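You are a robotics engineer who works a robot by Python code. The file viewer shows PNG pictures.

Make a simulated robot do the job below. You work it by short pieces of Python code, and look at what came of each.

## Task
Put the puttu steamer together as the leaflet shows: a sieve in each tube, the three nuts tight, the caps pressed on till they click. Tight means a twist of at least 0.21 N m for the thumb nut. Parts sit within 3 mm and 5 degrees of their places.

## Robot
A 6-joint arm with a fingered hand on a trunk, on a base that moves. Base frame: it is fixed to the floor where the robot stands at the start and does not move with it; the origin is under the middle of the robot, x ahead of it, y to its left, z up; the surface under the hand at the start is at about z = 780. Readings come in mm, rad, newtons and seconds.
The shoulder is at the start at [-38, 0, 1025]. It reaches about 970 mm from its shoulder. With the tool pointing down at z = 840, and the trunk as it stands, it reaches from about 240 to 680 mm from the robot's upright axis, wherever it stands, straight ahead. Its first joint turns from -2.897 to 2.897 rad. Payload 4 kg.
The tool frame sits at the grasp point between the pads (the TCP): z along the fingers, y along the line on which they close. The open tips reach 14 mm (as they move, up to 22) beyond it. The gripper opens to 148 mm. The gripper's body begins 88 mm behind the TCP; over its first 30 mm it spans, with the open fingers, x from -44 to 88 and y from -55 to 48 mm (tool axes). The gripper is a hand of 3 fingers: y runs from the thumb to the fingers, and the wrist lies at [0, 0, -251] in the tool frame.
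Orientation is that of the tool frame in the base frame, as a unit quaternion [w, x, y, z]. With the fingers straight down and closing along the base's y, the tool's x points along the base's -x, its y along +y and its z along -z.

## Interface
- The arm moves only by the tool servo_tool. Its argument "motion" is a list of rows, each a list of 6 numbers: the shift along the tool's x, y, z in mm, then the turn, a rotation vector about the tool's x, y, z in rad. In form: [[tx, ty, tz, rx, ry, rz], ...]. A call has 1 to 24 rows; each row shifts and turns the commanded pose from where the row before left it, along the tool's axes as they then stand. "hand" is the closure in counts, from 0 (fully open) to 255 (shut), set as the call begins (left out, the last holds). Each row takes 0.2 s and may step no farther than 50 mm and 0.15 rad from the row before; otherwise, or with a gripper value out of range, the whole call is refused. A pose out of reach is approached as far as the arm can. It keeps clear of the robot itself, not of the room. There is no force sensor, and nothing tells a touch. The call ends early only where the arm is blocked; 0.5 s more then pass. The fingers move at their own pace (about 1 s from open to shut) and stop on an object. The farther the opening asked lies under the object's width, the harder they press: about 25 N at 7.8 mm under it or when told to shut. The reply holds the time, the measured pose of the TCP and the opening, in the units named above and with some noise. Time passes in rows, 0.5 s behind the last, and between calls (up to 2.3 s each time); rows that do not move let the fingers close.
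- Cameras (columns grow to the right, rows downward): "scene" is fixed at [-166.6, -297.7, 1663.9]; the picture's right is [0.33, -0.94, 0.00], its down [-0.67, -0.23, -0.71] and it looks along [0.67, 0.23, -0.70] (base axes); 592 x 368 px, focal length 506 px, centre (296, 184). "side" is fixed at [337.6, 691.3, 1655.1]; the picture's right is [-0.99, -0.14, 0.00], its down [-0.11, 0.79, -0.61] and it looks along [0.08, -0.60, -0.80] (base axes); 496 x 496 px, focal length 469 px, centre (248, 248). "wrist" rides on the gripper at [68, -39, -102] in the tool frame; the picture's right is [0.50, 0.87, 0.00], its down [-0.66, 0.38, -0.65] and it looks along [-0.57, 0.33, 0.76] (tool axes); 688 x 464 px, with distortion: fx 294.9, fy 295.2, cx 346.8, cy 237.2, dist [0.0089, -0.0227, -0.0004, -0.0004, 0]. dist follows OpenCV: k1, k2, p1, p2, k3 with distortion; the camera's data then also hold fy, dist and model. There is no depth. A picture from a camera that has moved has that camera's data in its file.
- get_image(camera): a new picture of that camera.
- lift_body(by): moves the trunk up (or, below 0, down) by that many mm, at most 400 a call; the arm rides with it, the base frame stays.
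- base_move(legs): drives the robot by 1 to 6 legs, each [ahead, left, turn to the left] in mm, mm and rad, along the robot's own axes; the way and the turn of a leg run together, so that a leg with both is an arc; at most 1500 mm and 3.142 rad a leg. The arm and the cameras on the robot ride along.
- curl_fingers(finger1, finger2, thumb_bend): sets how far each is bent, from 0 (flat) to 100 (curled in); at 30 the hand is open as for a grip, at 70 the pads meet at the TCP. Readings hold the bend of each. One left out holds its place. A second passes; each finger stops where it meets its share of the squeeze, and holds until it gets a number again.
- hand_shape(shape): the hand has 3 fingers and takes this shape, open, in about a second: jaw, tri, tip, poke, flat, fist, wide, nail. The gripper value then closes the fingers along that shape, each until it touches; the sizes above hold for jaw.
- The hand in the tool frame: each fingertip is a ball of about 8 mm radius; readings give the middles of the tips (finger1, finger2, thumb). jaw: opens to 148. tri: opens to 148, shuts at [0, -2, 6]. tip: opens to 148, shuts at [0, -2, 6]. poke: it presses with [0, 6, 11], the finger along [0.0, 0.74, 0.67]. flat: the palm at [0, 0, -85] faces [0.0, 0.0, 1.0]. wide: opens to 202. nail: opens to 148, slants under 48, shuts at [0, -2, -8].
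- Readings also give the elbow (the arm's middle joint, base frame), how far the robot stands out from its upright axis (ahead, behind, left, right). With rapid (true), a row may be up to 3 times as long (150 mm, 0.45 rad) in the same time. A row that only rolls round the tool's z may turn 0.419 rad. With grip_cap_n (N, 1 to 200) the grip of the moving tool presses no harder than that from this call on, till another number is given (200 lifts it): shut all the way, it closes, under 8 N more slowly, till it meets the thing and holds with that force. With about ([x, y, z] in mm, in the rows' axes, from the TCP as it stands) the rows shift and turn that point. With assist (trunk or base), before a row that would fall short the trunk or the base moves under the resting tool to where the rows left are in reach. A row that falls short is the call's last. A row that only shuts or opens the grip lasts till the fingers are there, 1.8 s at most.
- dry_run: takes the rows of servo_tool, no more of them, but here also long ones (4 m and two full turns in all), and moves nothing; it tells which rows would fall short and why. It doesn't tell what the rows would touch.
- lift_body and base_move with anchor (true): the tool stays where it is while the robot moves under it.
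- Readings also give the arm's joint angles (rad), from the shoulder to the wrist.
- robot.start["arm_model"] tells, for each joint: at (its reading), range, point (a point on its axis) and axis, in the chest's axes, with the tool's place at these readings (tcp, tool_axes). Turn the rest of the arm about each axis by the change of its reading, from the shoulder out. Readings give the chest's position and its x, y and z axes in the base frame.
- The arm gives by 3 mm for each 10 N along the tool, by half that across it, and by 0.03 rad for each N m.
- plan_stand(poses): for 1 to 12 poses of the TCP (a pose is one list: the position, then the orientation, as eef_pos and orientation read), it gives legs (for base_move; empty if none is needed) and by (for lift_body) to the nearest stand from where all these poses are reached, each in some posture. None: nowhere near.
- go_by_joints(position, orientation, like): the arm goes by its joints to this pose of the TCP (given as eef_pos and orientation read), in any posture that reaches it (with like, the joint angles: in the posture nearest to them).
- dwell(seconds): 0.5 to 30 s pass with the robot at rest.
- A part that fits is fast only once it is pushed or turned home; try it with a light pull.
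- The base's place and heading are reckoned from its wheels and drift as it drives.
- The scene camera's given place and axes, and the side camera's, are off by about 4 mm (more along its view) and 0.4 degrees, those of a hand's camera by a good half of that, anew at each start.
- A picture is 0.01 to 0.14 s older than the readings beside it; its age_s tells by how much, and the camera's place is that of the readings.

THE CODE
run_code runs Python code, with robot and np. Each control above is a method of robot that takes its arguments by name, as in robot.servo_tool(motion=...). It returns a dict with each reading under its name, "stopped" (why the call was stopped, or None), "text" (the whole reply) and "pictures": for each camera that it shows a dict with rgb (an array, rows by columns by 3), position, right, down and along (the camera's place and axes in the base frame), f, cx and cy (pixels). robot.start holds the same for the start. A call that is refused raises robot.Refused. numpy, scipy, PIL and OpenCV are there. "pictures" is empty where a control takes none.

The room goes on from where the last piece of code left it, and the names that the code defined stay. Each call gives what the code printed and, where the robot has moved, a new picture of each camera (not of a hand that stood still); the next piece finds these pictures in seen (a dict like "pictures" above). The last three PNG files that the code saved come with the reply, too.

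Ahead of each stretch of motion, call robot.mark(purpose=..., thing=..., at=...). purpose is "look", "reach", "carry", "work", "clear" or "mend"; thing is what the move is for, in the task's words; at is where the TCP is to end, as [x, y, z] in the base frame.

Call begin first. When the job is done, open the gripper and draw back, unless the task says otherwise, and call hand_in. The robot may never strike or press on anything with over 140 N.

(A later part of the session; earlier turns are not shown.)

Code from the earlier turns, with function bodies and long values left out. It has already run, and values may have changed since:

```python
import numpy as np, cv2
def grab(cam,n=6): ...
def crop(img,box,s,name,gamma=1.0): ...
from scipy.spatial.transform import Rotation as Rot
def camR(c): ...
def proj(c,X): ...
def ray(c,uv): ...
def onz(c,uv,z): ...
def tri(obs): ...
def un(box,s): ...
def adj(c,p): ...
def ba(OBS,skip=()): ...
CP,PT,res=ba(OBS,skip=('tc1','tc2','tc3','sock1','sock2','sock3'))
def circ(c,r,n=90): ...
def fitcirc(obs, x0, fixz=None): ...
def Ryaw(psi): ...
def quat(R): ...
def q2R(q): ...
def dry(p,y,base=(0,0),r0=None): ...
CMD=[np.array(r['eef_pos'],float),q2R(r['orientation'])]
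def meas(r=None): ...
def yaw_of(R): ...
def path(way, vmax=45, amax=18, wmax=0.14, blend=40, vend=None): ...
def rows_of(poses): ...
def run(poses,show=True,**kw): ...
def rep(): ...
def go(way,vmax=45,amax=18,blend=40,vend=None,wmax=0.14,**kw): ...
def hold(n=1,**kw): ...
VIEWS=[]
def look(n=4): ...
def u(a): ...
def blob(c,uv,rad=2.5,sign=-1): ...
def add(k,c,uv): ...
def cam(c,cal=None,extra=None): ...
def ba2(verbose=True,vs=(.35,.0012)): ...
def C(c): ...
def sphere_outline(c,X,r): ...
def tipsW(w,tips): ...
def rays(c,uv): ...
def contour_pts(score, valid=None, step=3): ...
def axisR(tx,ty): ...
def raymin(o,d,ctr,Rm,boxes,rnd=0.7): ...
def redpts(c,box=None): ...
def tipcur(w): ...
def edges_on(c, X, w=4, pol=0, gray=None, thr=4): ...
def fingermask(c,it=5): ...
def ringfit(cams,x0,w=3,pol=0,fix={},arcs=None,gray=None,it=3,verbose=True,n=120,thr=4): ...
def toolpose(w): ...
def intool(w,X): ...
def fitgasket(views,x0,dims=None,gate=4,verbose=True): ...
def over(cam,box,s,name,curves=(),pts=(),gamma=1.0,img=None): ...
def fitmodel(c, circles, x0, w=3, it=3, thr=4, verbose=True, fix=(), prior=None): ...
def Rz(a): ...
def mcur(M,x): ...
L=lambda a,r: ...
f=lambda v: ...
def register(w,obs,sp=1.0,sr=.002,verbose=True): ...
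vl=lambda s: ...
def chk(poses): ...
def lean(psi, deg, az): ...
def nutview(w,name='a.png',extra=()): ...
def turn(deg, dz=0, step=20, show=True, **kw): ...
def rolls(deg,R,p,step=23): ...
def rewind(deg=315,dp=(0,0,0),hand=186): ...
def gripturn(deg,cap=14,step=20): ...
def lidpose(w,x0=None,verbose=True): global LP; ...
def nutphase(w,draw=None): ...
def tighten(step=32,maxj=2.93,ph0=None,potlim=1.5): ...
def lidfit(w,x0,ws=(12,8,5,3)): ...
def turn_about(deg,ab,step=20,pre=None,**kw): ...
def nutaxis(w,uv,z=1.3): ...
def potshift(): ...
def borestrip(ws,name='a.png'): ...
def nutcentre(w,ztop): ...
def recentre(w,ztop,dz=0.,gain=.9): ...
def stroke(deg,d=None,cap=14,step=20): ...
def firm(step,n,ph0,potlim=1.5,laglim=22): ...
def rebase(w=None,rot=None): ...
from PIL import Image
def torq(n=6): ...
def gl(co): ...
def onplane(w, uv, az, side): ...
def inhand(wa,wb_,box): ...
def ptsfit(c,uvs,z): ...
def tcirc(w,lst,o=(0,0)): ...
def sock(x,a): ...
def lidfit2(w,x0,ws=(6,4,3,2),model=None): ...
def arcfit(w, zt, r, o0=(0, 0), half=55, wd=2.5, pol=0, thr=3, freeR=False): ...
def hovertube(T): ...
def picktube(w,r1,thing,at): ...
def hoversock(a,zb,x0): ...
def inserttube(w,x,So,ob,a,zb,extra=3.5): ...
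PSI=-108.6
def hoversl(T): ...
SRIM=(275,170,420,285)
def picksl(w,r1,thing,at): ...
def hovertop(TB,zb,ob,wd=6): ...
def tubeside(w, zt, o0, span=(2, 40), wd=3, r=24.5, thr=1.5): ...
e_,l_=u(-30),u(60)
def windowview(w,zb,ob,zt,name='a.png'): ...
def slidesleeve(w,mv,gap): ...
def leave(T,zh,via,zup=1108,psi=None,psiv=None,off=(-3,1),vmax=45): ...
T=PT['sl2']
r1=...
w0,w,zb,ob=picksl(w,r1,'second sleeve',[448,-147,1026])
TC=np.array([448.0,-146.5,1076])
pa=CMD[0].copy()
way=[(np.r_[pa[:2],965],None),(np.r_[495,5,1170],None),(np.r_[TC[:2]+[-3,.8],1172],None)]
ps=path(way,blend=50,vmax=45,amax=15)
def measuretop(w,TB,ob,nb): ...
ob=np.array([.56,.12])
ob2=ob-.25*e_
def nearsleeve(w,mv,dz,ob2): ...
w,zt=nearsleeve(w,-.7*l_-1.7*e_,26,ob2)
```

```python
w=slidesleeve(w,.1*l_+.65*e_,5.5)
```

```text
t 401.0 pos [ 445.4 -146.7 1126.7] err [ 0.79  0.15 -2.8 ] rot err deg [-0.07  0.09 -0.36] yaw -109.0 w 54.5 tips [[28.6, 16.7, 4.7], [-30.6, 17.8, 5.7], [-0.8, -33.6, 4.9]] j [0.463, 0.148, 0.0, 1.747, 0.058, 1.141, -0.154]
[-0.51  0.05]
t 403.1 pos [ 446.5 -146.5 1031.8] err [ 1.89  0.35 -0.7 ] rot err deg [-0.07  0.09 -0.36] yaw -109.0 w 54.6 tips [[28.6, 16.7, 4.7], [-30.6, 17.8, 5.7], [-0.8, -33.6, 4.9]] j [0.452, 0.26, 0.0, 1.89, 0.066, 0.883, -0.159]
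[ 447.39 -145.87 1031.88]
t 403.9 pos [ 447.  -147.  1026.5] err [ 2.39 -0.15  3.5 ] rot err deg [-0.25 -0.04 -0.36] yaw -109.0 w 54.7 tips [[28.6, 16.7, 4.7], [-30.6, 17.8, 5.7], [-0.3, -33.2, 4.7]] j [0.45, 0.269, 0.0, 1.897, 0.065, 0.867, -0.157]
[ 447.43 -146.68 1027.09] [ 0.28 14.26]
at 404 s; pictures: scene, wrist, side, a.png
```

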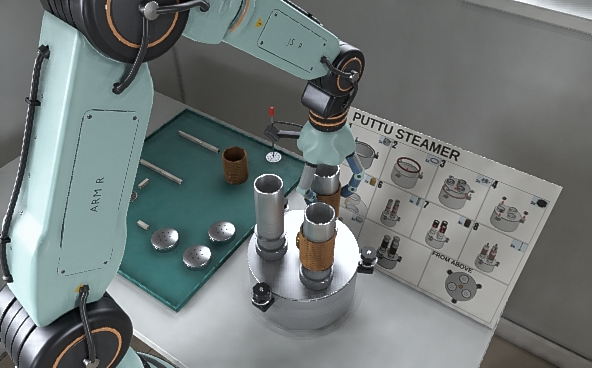

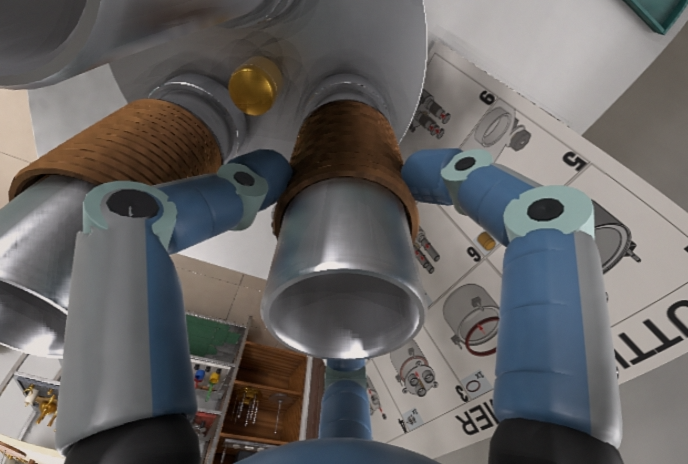

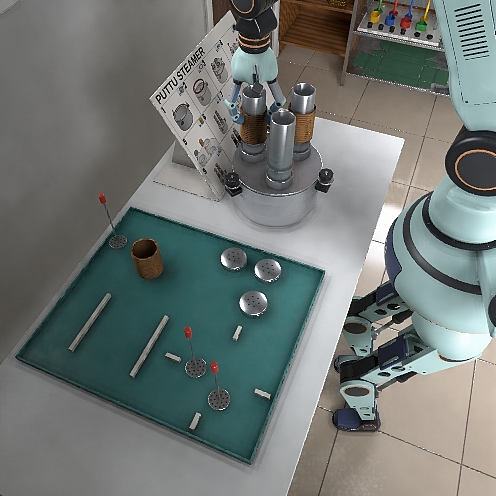

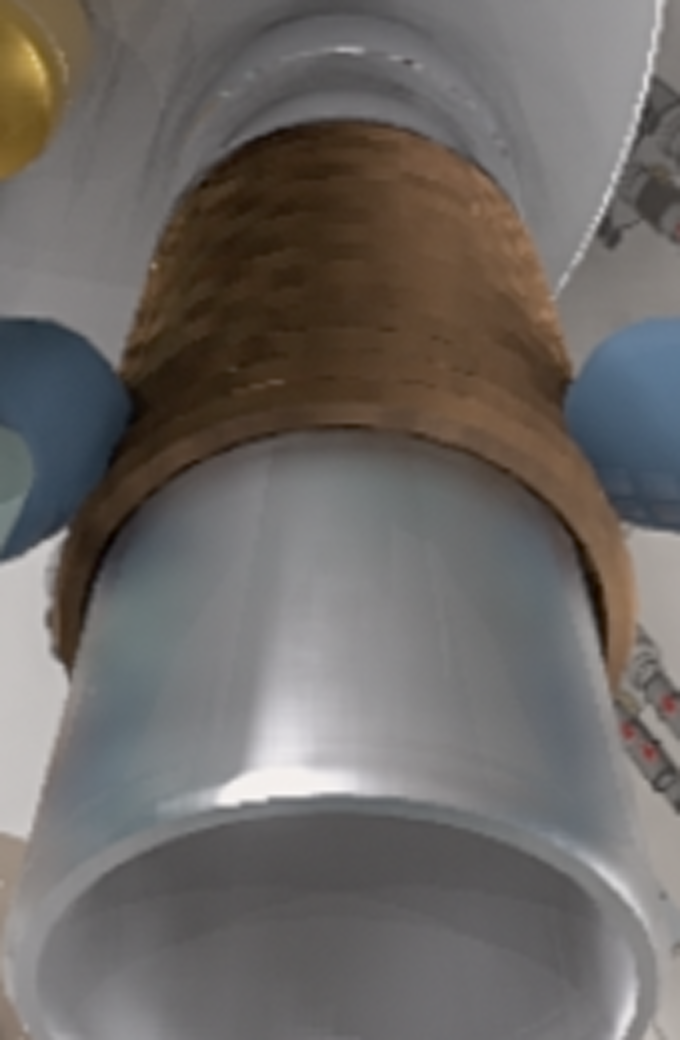

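```python
T=PT['sl3'];ps=leave(T,893,(505,-65),off=(-1.5,1));print(len(ps))
if chk(ps):
    robot.mark(purpose='reach',thing='third sleeve',at=[642,129,855])
    run(ps,hand=125)
    w,r1=hoversl(T)
```

```text
16
every row is in reach
t 407.5 pos [643.2 130.4 894. ] err [3.06 0.22 1.  ] rot err deg [-0.09 -0.07 -0.36] yaw -109.0 w 75.5 tips [[38.8, 23.2, 5.4], [-38.7, 22.8, 6.7], [-0.5, -46.0, 5.9]] j [-0.136, 0.824, 0.0, 1.288, -0.023, 0.911, 0.482]
ring [643.19 129.94 864.2   25.8 ] n [120] med 0.67
off [  0.21  -1.94 -29.65]
at 408 s; pictures: scene, wrist, side, a.png
```

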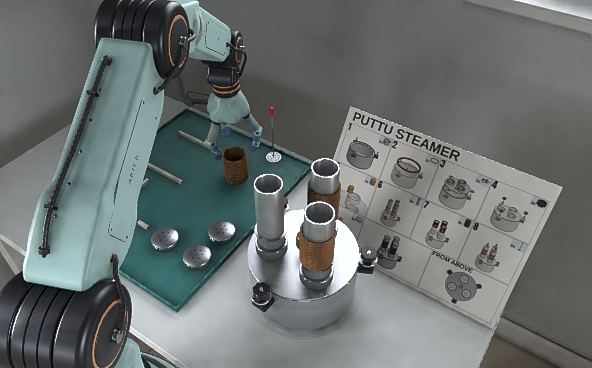

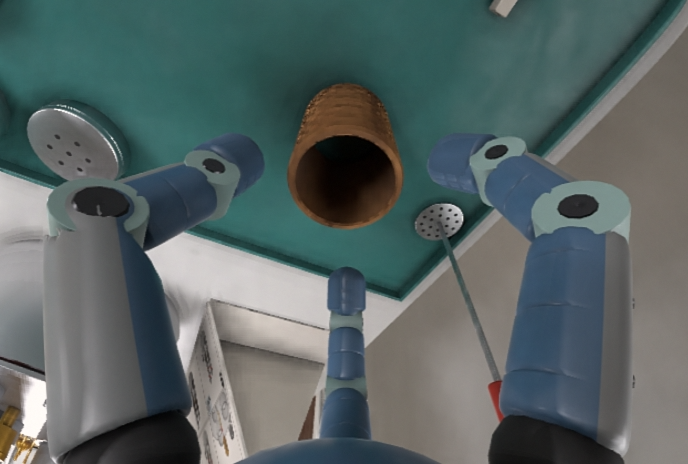

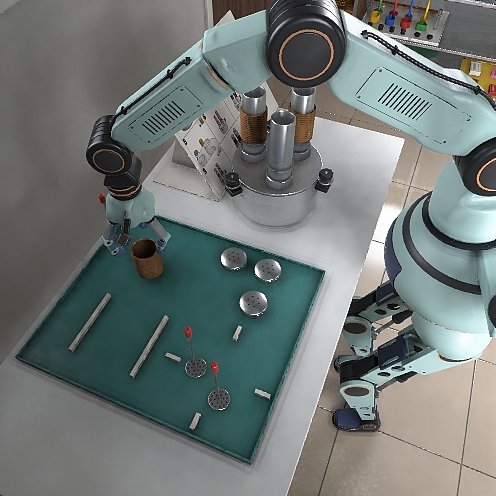

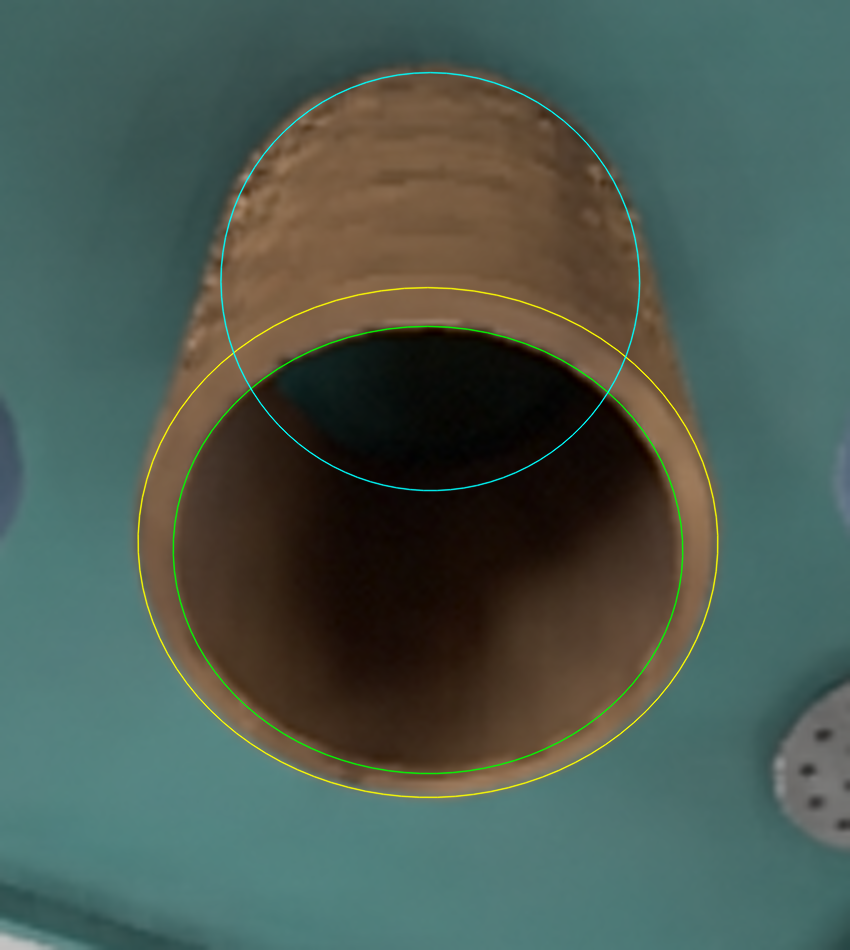

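```python
r1[:2]+=[-.1,.3]
w0,w,zb,ob=picksl(w,r1,'third sleeve',[379,-69,1026])
TA=np.array([379.3,-68.8,1076]);pa=CMD[0].copy();obt=ob.copy()
way=[(np.r_[pa[:2]+[-8,-4],960],None),(np.r_[465,5,1168],None),(np.r_[TA[:2]+[-3,.3],1172],None)]
ps=path(way,blend=45,vmax=45,amax=15);print(len(ps))
if np.abs(inhand(w0,w,SRIM)).max()<2.5 and np.abs(ob).max()<3.5 and chk(ps):
    run(ps);w,ob=hovertop(TA,zb,ob);q,oa,zt=measuretop(w,TA,ob,None)
```

```text
t 408.6 pos [643.6 128.  855.3] err [ 3.35 -0.54 -0.7 ] rot err deg [-0.09 -0.07 -0.36] yaw -109.0 w 75.5 tips [[38.8, 23.2, 5.4], [-38.7, 22.8, 6.7], [-0.5, -46.0, 5.9]] j [-0.131, 0.887, 0.0, 1.283, -0.023, 0.853, 0.476]
t 410.3 pos [643.7 128.1 855.5] err [ 3.45 -0.44 -0.5 ] rot err deg [-0.09 -0.07 -0.36] yaw -109.0 w 54.3 tips [[28.9, 16.7, 5.6], [-28.4, 16.5, 4.6], [-0.2, -33.3, 5.7]] j [-0.131, 0.887, 0.0, 1.285, -0.023, 0.853, 0.476]
t 411.3 pos [642.5 127.4 879.1] err [ 2.25 -1.14 -1.9 ] rot err deg [-0.09 -0.07 -0.36] yaw -109.0 w 54.3 tips [[28.9, 16.7, 5.6], [-29.5, 17.3, 5.5], [-0.2, -33.3, 5.7]] j [-0.131, 0.843, 0.0, 1.293, -0.021, 0.887, 0.475]
[644.44 128.83 856.43] [0.39 1.6 ]
zb 64.66466529419336
arc [1.11 0.09] r 29.00 n 41 med 0.10
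14
every row is in reach
t 414.6 pos [ 379.3  -70.8 1172.2] err [ 3.  -2.3  0.2] rot err deg [-0.03 -0.16 -0.36] yaw -109.0 w 54.2 tips [[28.9, 16.7, 5.6], [-29.5, 17.3, 5.5], [-0.2, -33.3, 5.7]] j [0.356, -0.122, 0.0, 1.948, 0.045, 1.204, -0.038]
arc [1.03 0.25] r 29.00 n 43 med 0.15
[ 380.37  -70.48 1171.97]
flanks: lateral -0.77 radial 2.53 [[-0.3511, 0.0022, 40.0], [0.322, 0.0106, 40.0]]
arc [ 0.62 -1.28] r 23.40 n 42 med 0.09
zt 95.78533170180663 rim lateral -0.80 radial 1.18 sleeve lateral 0.73 radial 0.52
at 415 s; pictures: scene, wrist, side, a.png, b.png
```

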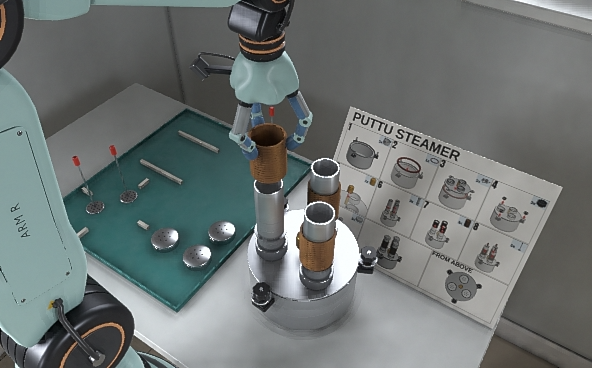

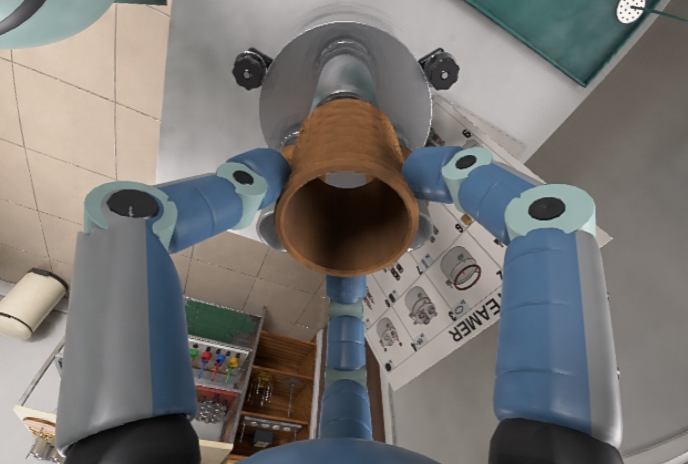

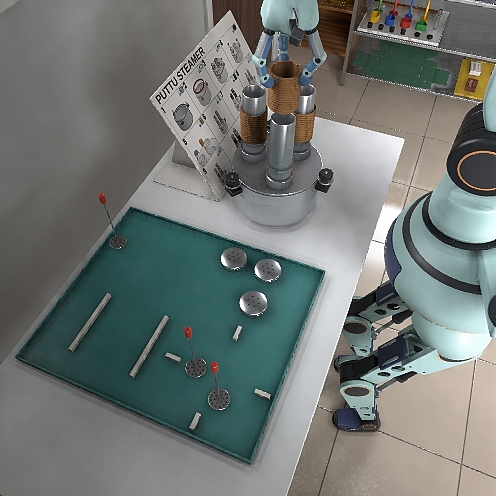

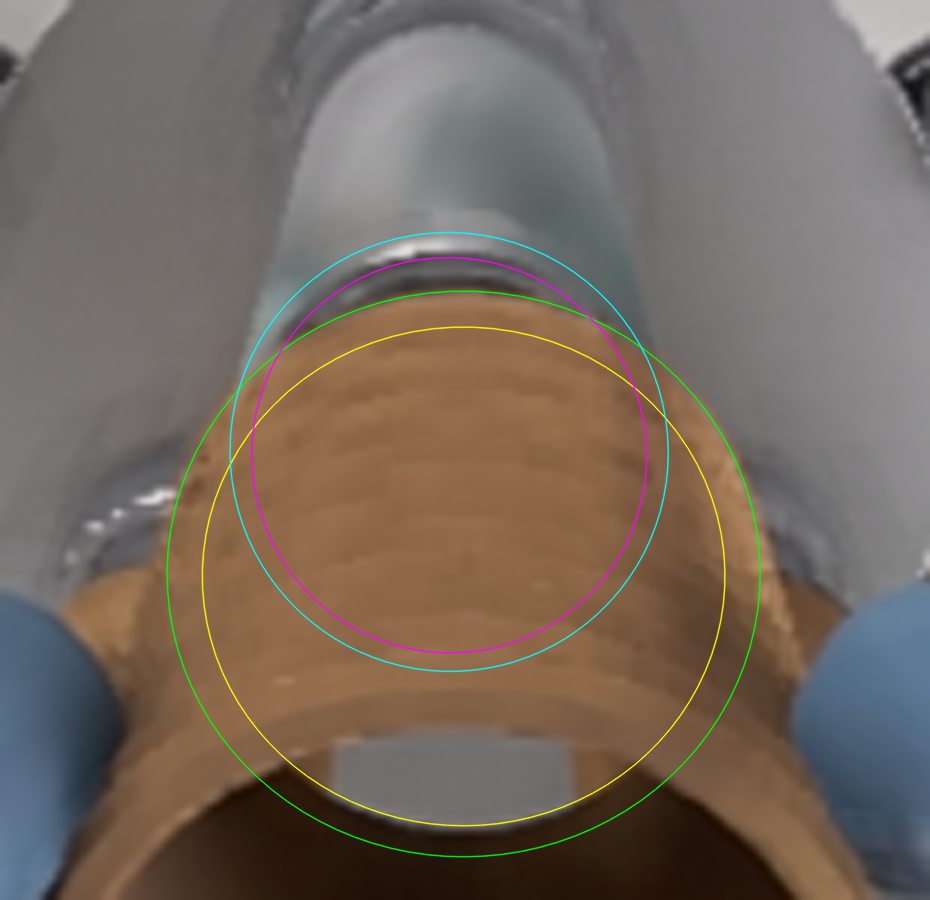

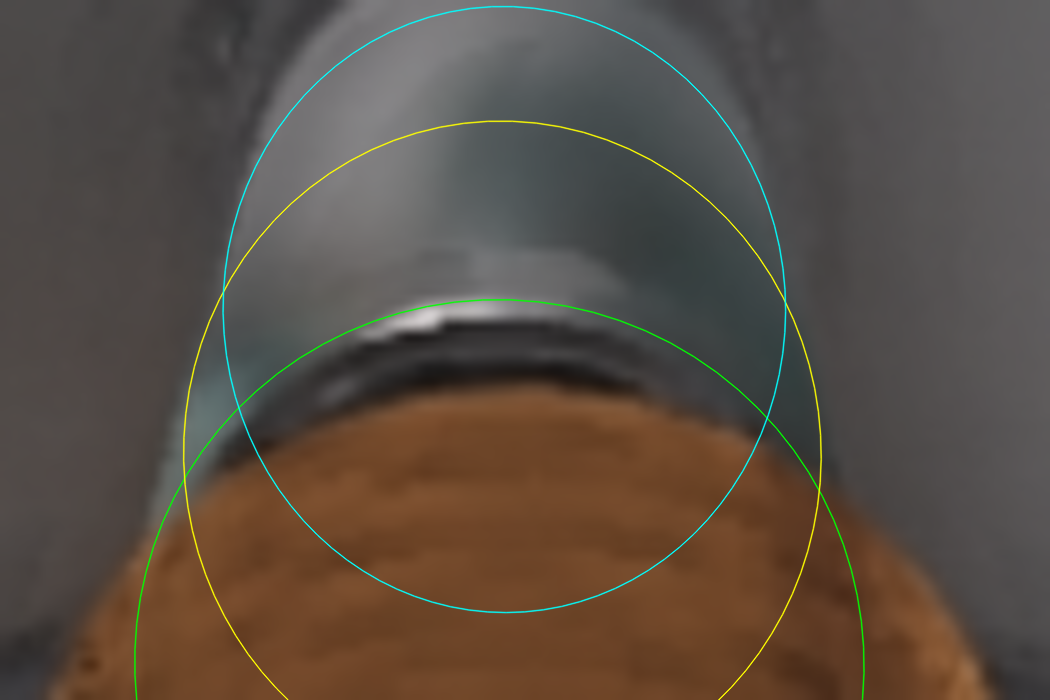

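```python
ob2=ob-.25*e_
w,zt=nearsleeve(w,-1.3*l_+.7*e_,25.5,ob2)
```

```text
t 415.8 pos [ 377.6  -69.6 1146. ] err [ 2.71 -1.54 -0.5 ] rot err deg [-0.09 -0.07 -0.36] yaw -109.0 w 54.2 tips [[28.9, 16.7, 5.6], [-29.5, 17.3, 5.5], [-0.2, -33.3, 5.7]] j [0.349, -0.108, 0.0, 2.012, 0.044, 1.126, -0.035]
zt 69.56632779782535
flanks: lateral 1.62 radial 1.52 [[-0.3144, 0.0023, 40.0], [0.3493, 0.02, 40.0]]
sleeve lateral 0.73 radial 0.52
at 416 s; pictures: scene, wrist, side, a.png
```

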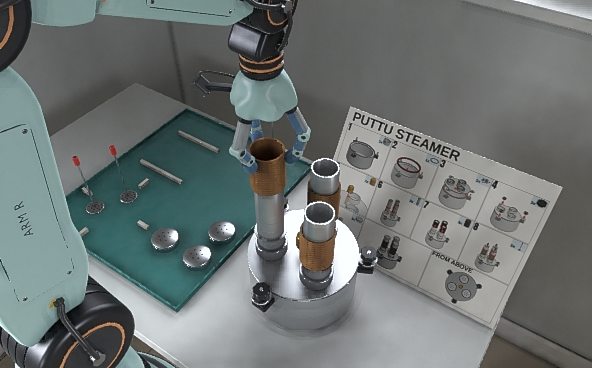

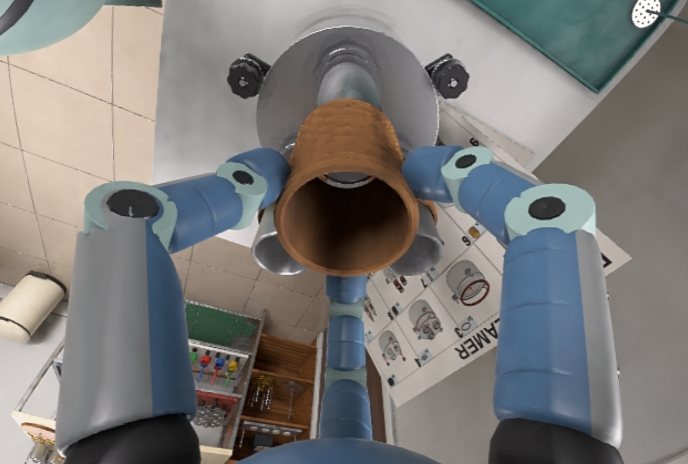

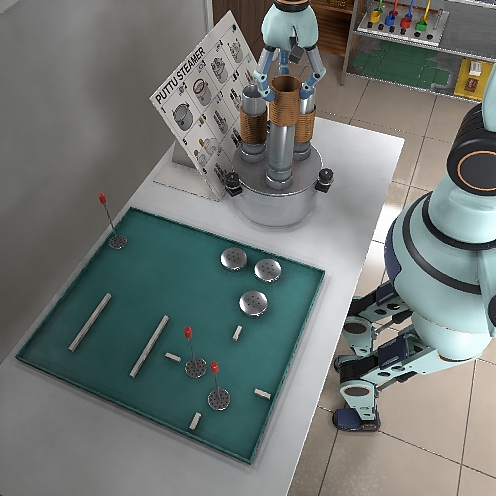

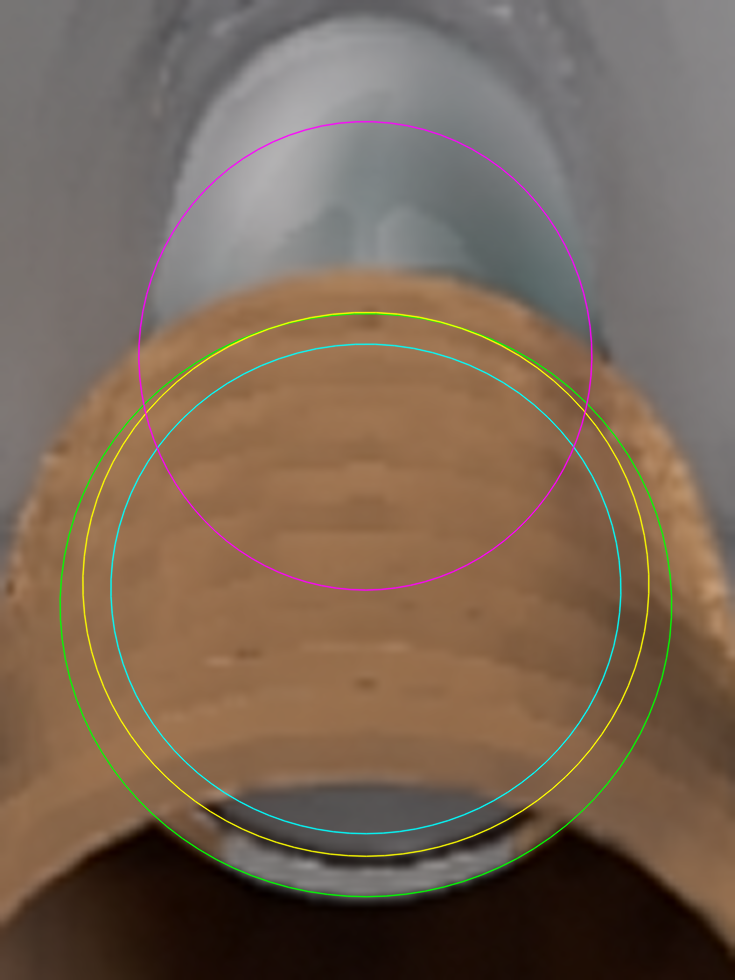

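```python
w=slidesleeve(w,.6*l_-.85*e_,4.7)
```

```text
t 417.3 pos [ 377.4  -68.6 1129.7] err [ 1.76  0.18 -1.1 ] rot err deg [-0.09 -0.07 -0.36] yaw -109.0 w 54.2 tips [[28.9, 16.7, 5.6], [-29.5, 17.3, 5.5], [-0.2, -33.3, 5.7]] j [0.347, -0.091, 0.0, 2.04, 0.045, 1.08, -0.033]
[2.11 2.11]
at 417 s; pictures: scene, wrist, side, a.png
```

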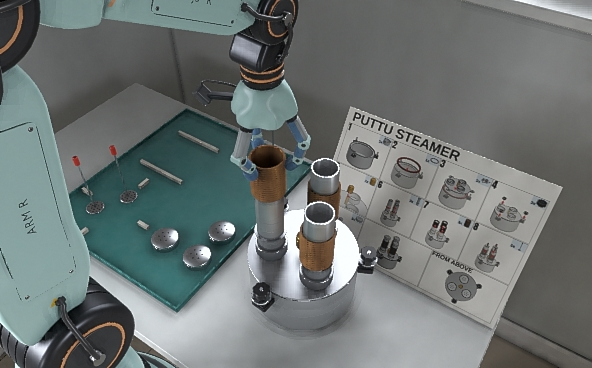

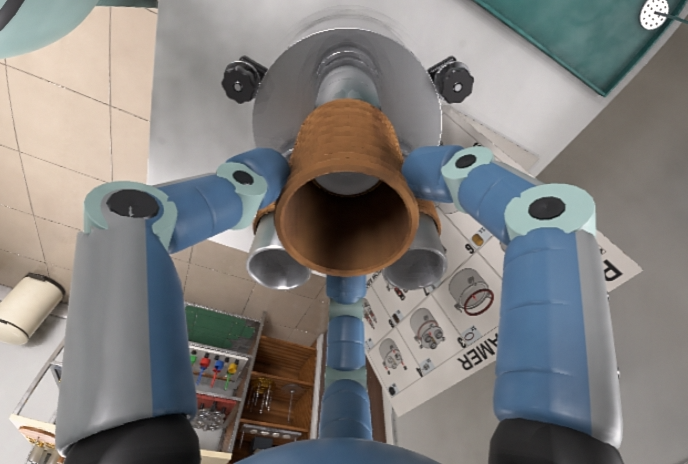

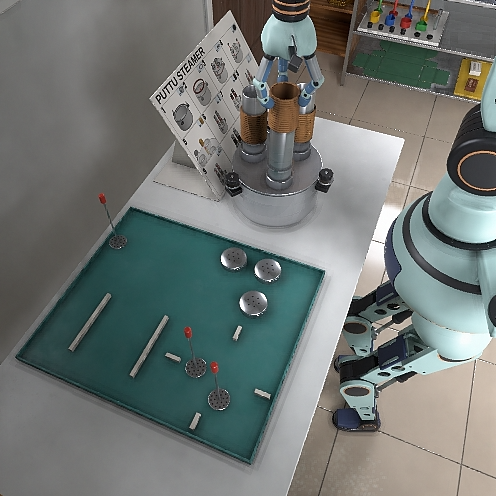

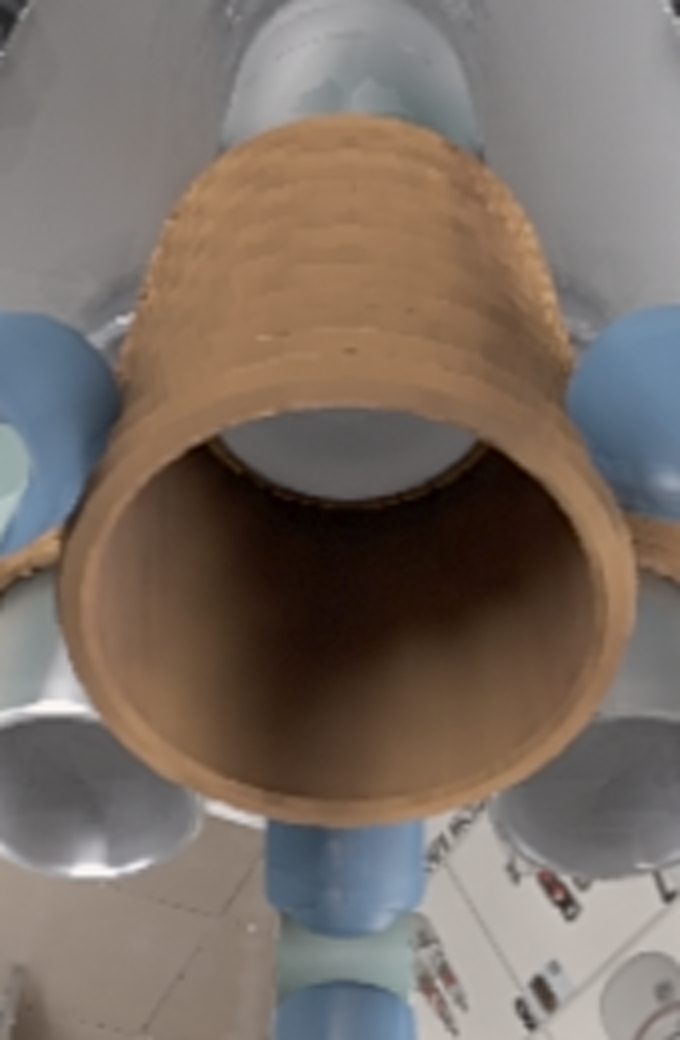

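```python
t=CMD[0].copy()
go([(np.r_[t[:2],1033.5],None)],vmax=20,amax=7,vend=5,show=False)
run([(np.r_[t[:2],z_],CMD[1]) for z_ in (1029.5,1026.5,1024)])
w=look(3);print(toolpose(w)[0])
over(C(w),(260,70,430,370),3.5,'a.png',[],gamma=.7);
```

```text
t 420.2 pos [ 379.4  -69.1 1025.6] err [ 3.76 -0.32  1.6 ] rot err deg [-0.09 -0.07 -0.36] yaw -109.0 w 50.8 tips [[26.4, 15.3, 5.0], [-27.5, 15.5, 4.9], [-0.8, -30.6, 5.0]] j [0.333, 0.061, 0.0, 2.197, 0.052, 0.77, -0.038]
[ 379.67  -68.25 1026.78]
at 420 s; pictures: scene, wrist, side, a.png
```

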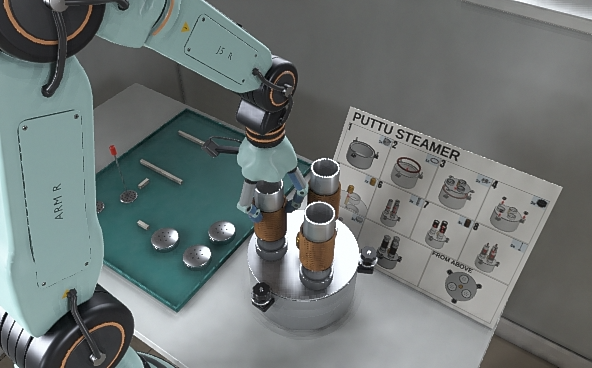

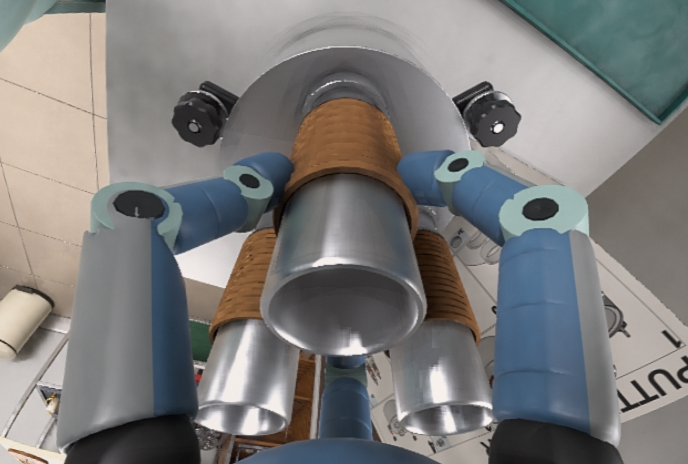

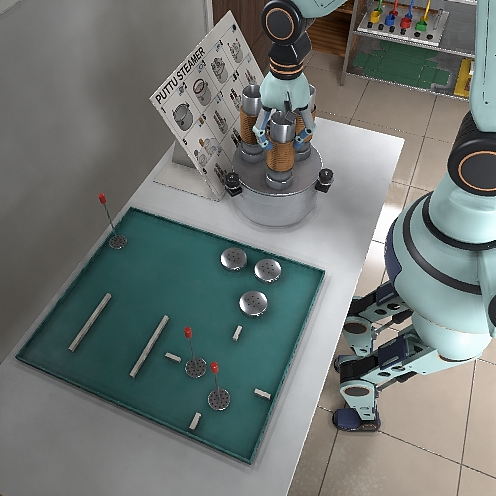

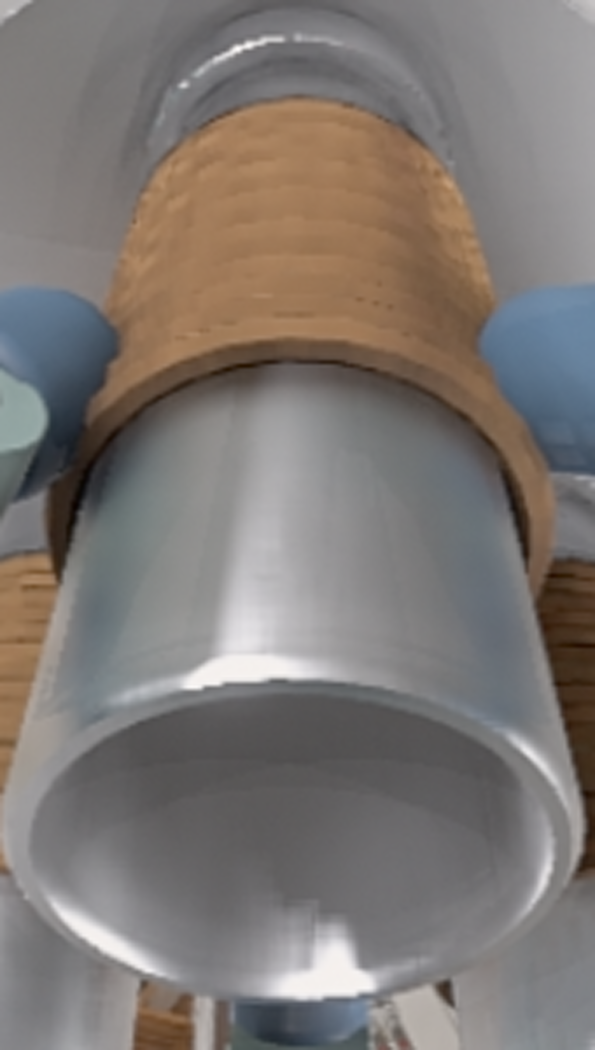

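```python
for i,v in enumerate(VIEWS):
    if i>108: print(i,np.round(v['pose'][0]),round(yaw_of(v['pose'][1])),end=' | ')
idx=[i for i,v in enumerate(VIEWS) if np.linalg.norm(v['pose'][0]-[538,60,984])<5 or np.linalg.norm(v['pose'][0]-[620,41,984])<5]
print(idx)
a=[over(C(VIEWS[i]),(330,0,510,70),6,None,[],gamma=.5) for i in idx]
Image.fromarray(np.vstack(a)).save('a.png')
i=[i for i,v in enumerate(VIEWS) if np.linalg.norm(v['pose'][0]-[379,-68,1065])<5][0]
i2=[i for i,v in enumerate(VIEWS) if np.linalg.norm(v['pose'][0]-[446,-148,1068])<5][0]
over(C(VIEWS[i2]),(440,0,688,200),5,'b.png',[],gamma=.9)
i3=[i for i,v in enumerate(VIEWS) if np.linalg.norm(v['pose'][0]-[390,-130,1008])<5][0]
over(C(VIEWS[i3]),(500,30,688,290),4.5,'c.png',[],gamma=.9);
```

```text
109 [270. -91. 922.] 156 | 110 [270. -91. 922.] 141 | 111 [523. 236. 878.] 166 | 112 [521. 232. 827.] 166 | 113 [521. 234. 810.] 166 | 114 [521. 234. 836.] 166 | 115 [ 391. -130. 1008.] -170 | 116 [ 390. -129.  971.] -170 | 117 [ 390. -128.  960.] -170 | 118 [ 389. -128.  946.] -170 | 119 [ 389. -128.  945.] -170 | 120 [538.  60. 984.] 155 | 121 [538.  64. 947.] 155 | 122 [537.  65. 974.] 155 | 123 [ 344. -167. 1098.] 160 | 124 [ 344. -168. 1080.] 160 | 125 [ 344. -169. 1065.] 160 | 126 [621.  41. 984.] 155 | 127 [618.  42. 948.] 155 | 128 [619.  42. 973.] 155 | 129 [ 446. -147. 1097.] 170 | 130 [ 445. -149. 1083.] 170 | 131 [ 446. -148. 1068.] 170 | 132 [700.  20. 984.] -170 | 133 [703.  21. 949.] -170 | 134 [704.  20. 974.] -170 | 135 [ 376.  -70. 1098.] -135 | 136 [ 380.  -68. 1082.] -135 | 137 [ 379.  -69. 1065.] -135 | 138 [480. 172. 892.] -109 | 139 [477. 172. 856.] -109 | 140 [478. 172. 881.] -109 | 141 [ 345. -169. 1170.] -109 | 142 [ 344. -170. 1146.] -109 | 143 [ 344. -169. 1130.] -109 | 144 [ 345. -169. 1033.]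 -109 | 145 [ 344. -169. 1027.] -109 | 146 [559. 151. 891.] -109 | 147 [561. 150. 855.] -109 | 148 [562. 151. 882.] -109 | 149 [ 446. -146. 1172.] -109 | 150 [ 446. -148. 1145.] -109 | 151 [ 445. -147. 1127.] -109 | 152 [ 446. -146. 1032.] -109 | 153 [ 447. -147. 1026.] -109 | 154 [643. 130. 894.] -109 | 155 [644. 128. 856.] -109 | 156 [642. 127. 879.] -109 | 157 [ 379.  -71. 1172.] -109 | 158 [ 378.  -70. 1146.] -109 | 159 [ 377.  -69. 1130.] -109 | 160 [ 379.  -69. 1026.] -109 | [120, 126]
at 420 s; pictures: a.png, b.png, c.png
```

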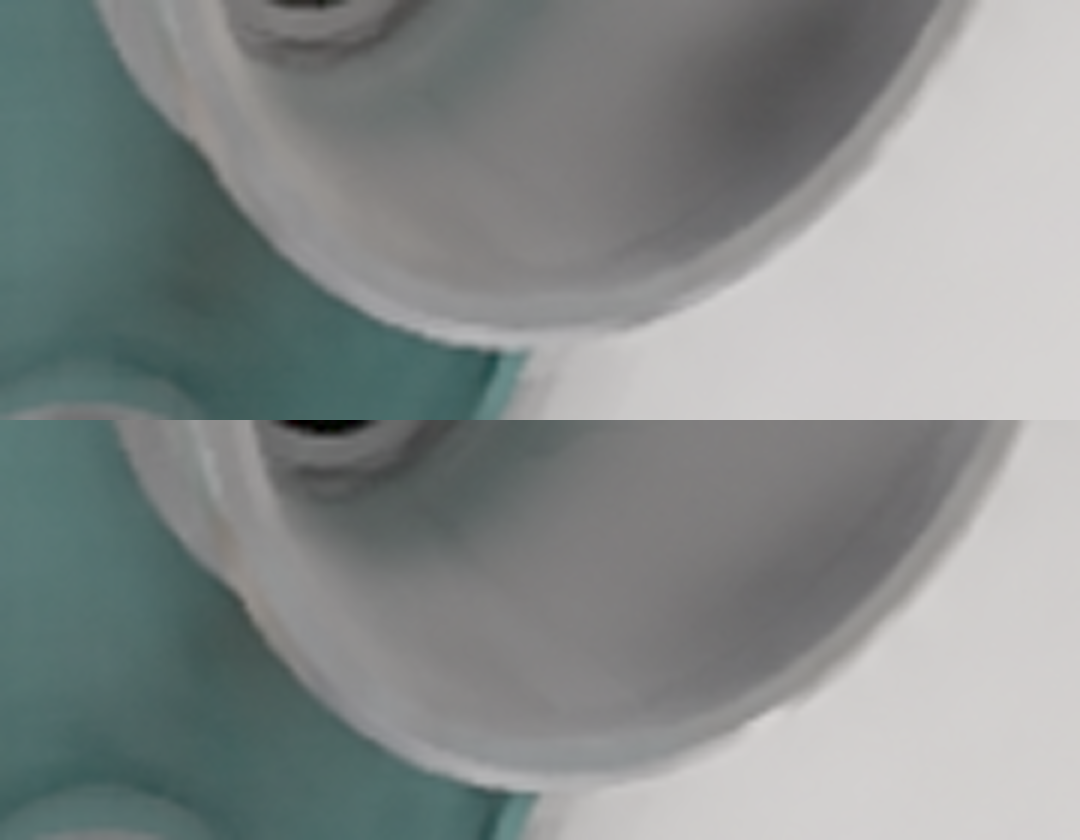

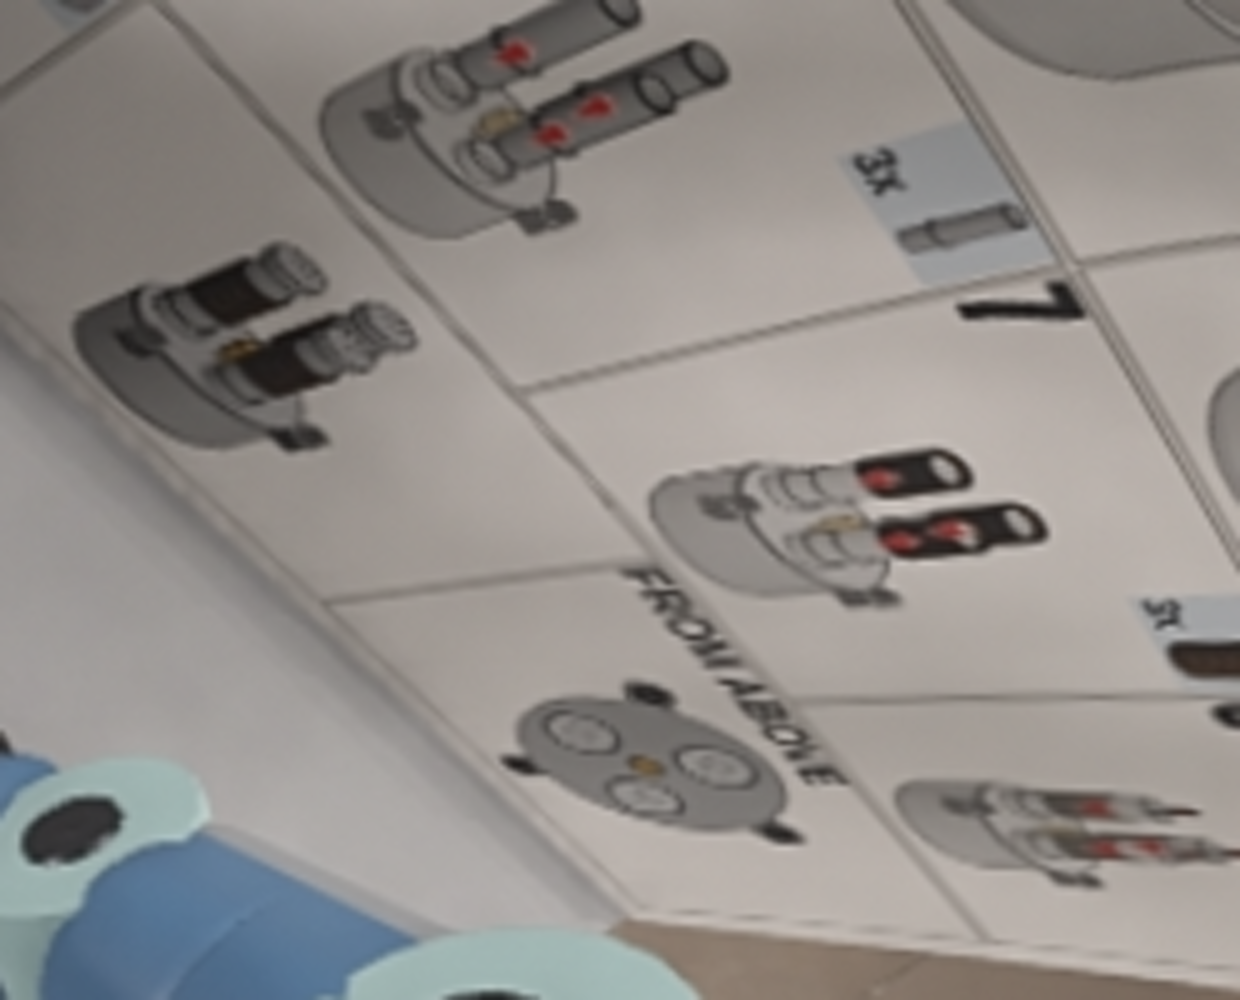

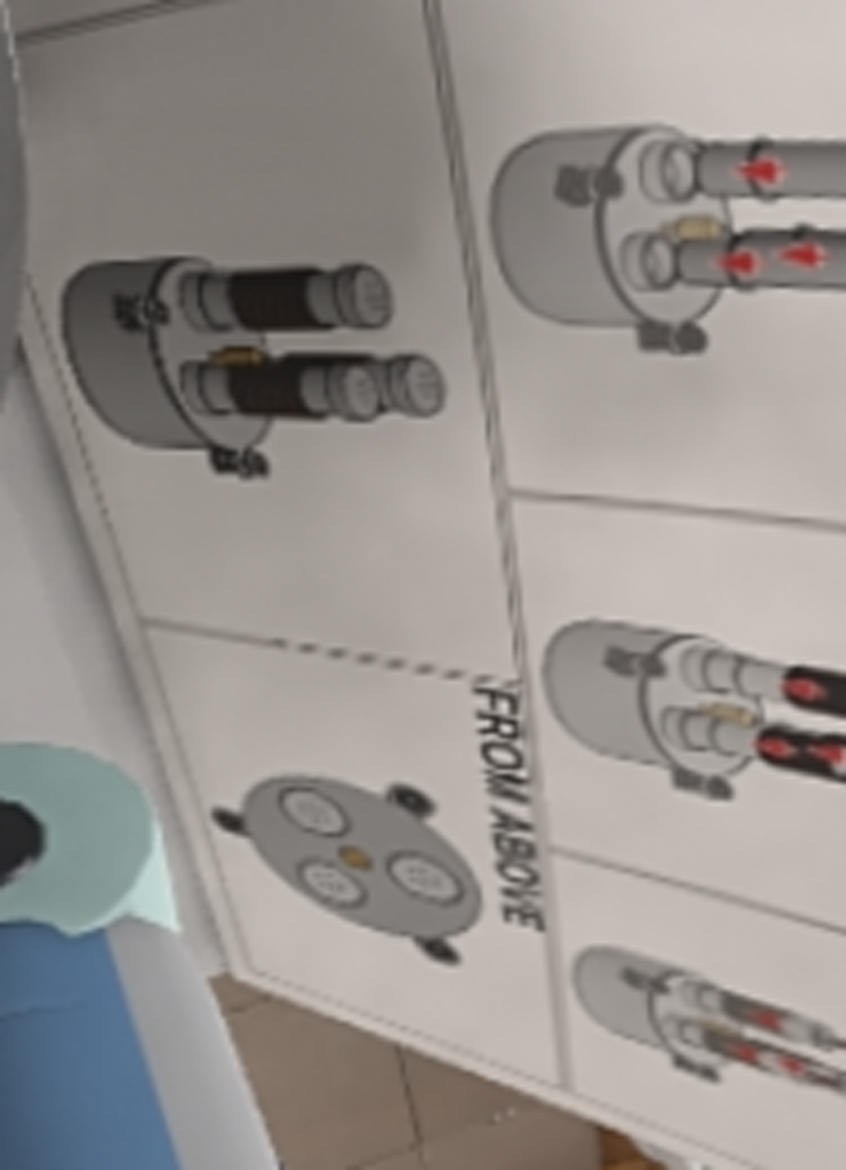

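```python
T=PT['knob1'];pa,Ra=CMD[0].copy(),CMD[1].copy()
# rise with the fingers wide, narrow them on the way over
up=[(pa+[0,0,2.],Ra)]+path([(np.r_[pa[:2],1122],Ra),(np.r_[410,40,1108],Ra),(np.r_[T[:2]+[-2,0],1015],Ra),(np.r_[T[:2]+[-2,0],975],Ra)],blend=20)
k=next(i for i,(q,_) in enumerate(up) if q[1]>20);print(len(up),k)
Rp=Ryaw(PSI)
print(robot.plan_stand(poses=[list(map(float,np.r_[q,Rot.from_matrix(Rp).as_quat()[[3,0,1,2]]])) for q in ([345,-169,1262],[448,-147,1262],[379,-69,1262],[738,66,975],[437,400,975])])['text'][:300])
def hoverknob(T):
    w=look(5);c=C(w);p,R=toolpose(w)
    im=c['rgb'];red=((im[...,0]-im[...,1])/(im[...,0]+10)*255).astype(np.float32)
    over(c,(290,50,405,215),6,'a.png',[circ(T,6),circ(T-[0,0,22],6),circ(np.r_[T[:2],793.2],20.5)],gamma=.7);print(p);return w
if chk(up):
    robot.mark(purpose='reach',thing='first sieve',at=[493,344,947])
    run(up[:k],hand=125,show=False);run(up[k:],hand=206)
    w=hoverknob(T)
```

```text
16 6
legs: [[75.0, 225.0, 0.0]]
by: 0.0
every row is in reach
t 424.3 pos [493.7 343.7 973.7] err [ 2.22 -0.13 -1.3 ] rot err deg [-0.13  0.19 -0.36] yaw -109.0 w 28.0 tips [[19.0, 10.4, 5.7], [-19.4, 11.1, 6.0], [0.1, -21.6, 5.5]] j [-0.579, 0.56, 0.0, 1.58, -0.086, 0.906, 0.962]
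[495.64 344.5  974.42]
at 424 s; pictures: scene, wrist, side, a.png
```

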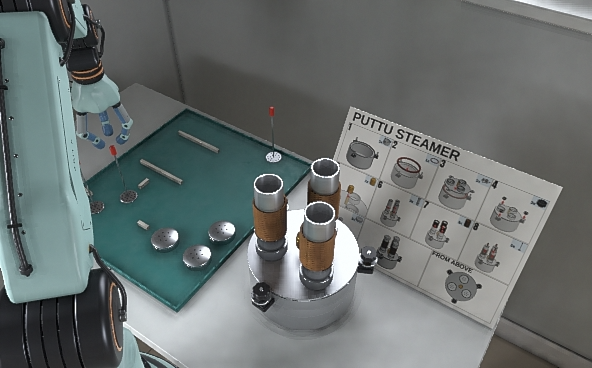

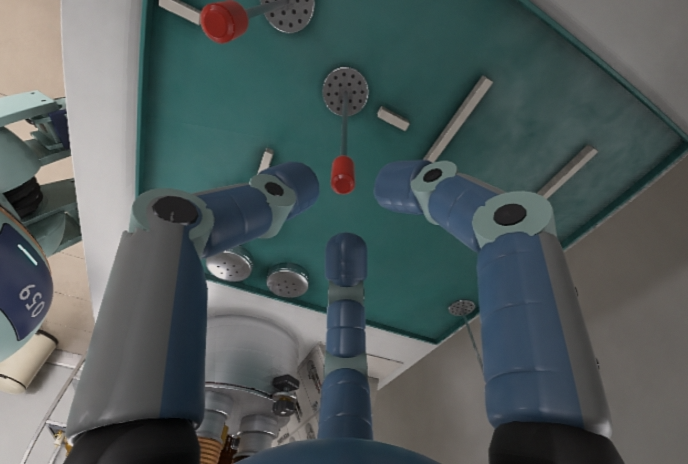

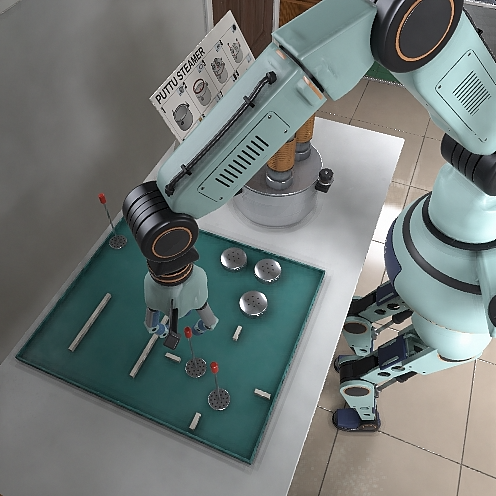

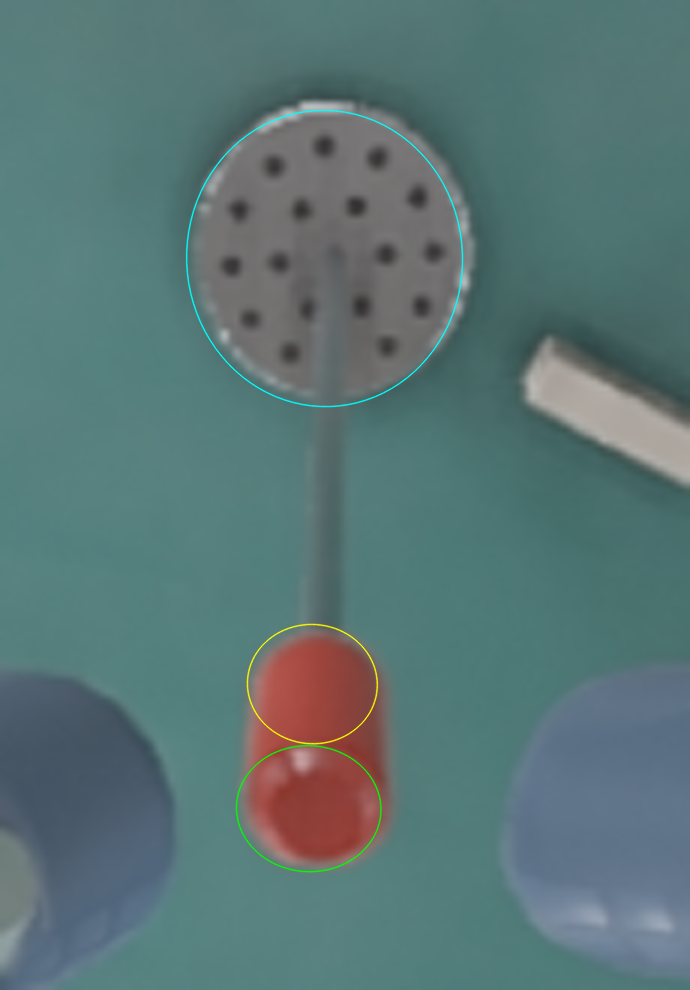

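```python
def dr(pts,psi=None):
    ps_=[(np.array(q,float),Ryaw(PSI if psi is None else psi)) for q in pts]
    print(pts[-1],robot.dry_run(motion=rows_of(ps_))['text'].split('\n')[0][:420])
for q in ([345,-169,1262],[345,-169,1250],[448,-147,1262],[379,-69,1262],[738,66,975],[738,66,962],[738,66,947],[437,400,975]):
    dr([[480,200,1100],q])
```

```text
[345, -169, 1262] every row is in reach
[345, -169, 1250] every row is in reach
[448, -147, 1262] every row is in reach
[379, -69, 1262] every row is in reach
[738, 66, 975] every row is in reach
[738, 66, 962] every row is in reach
[738, 66, 947] every row is in reach
[437, 400, 975] every row is in reach
at 424 s; pictures: scene, wrist, side
```

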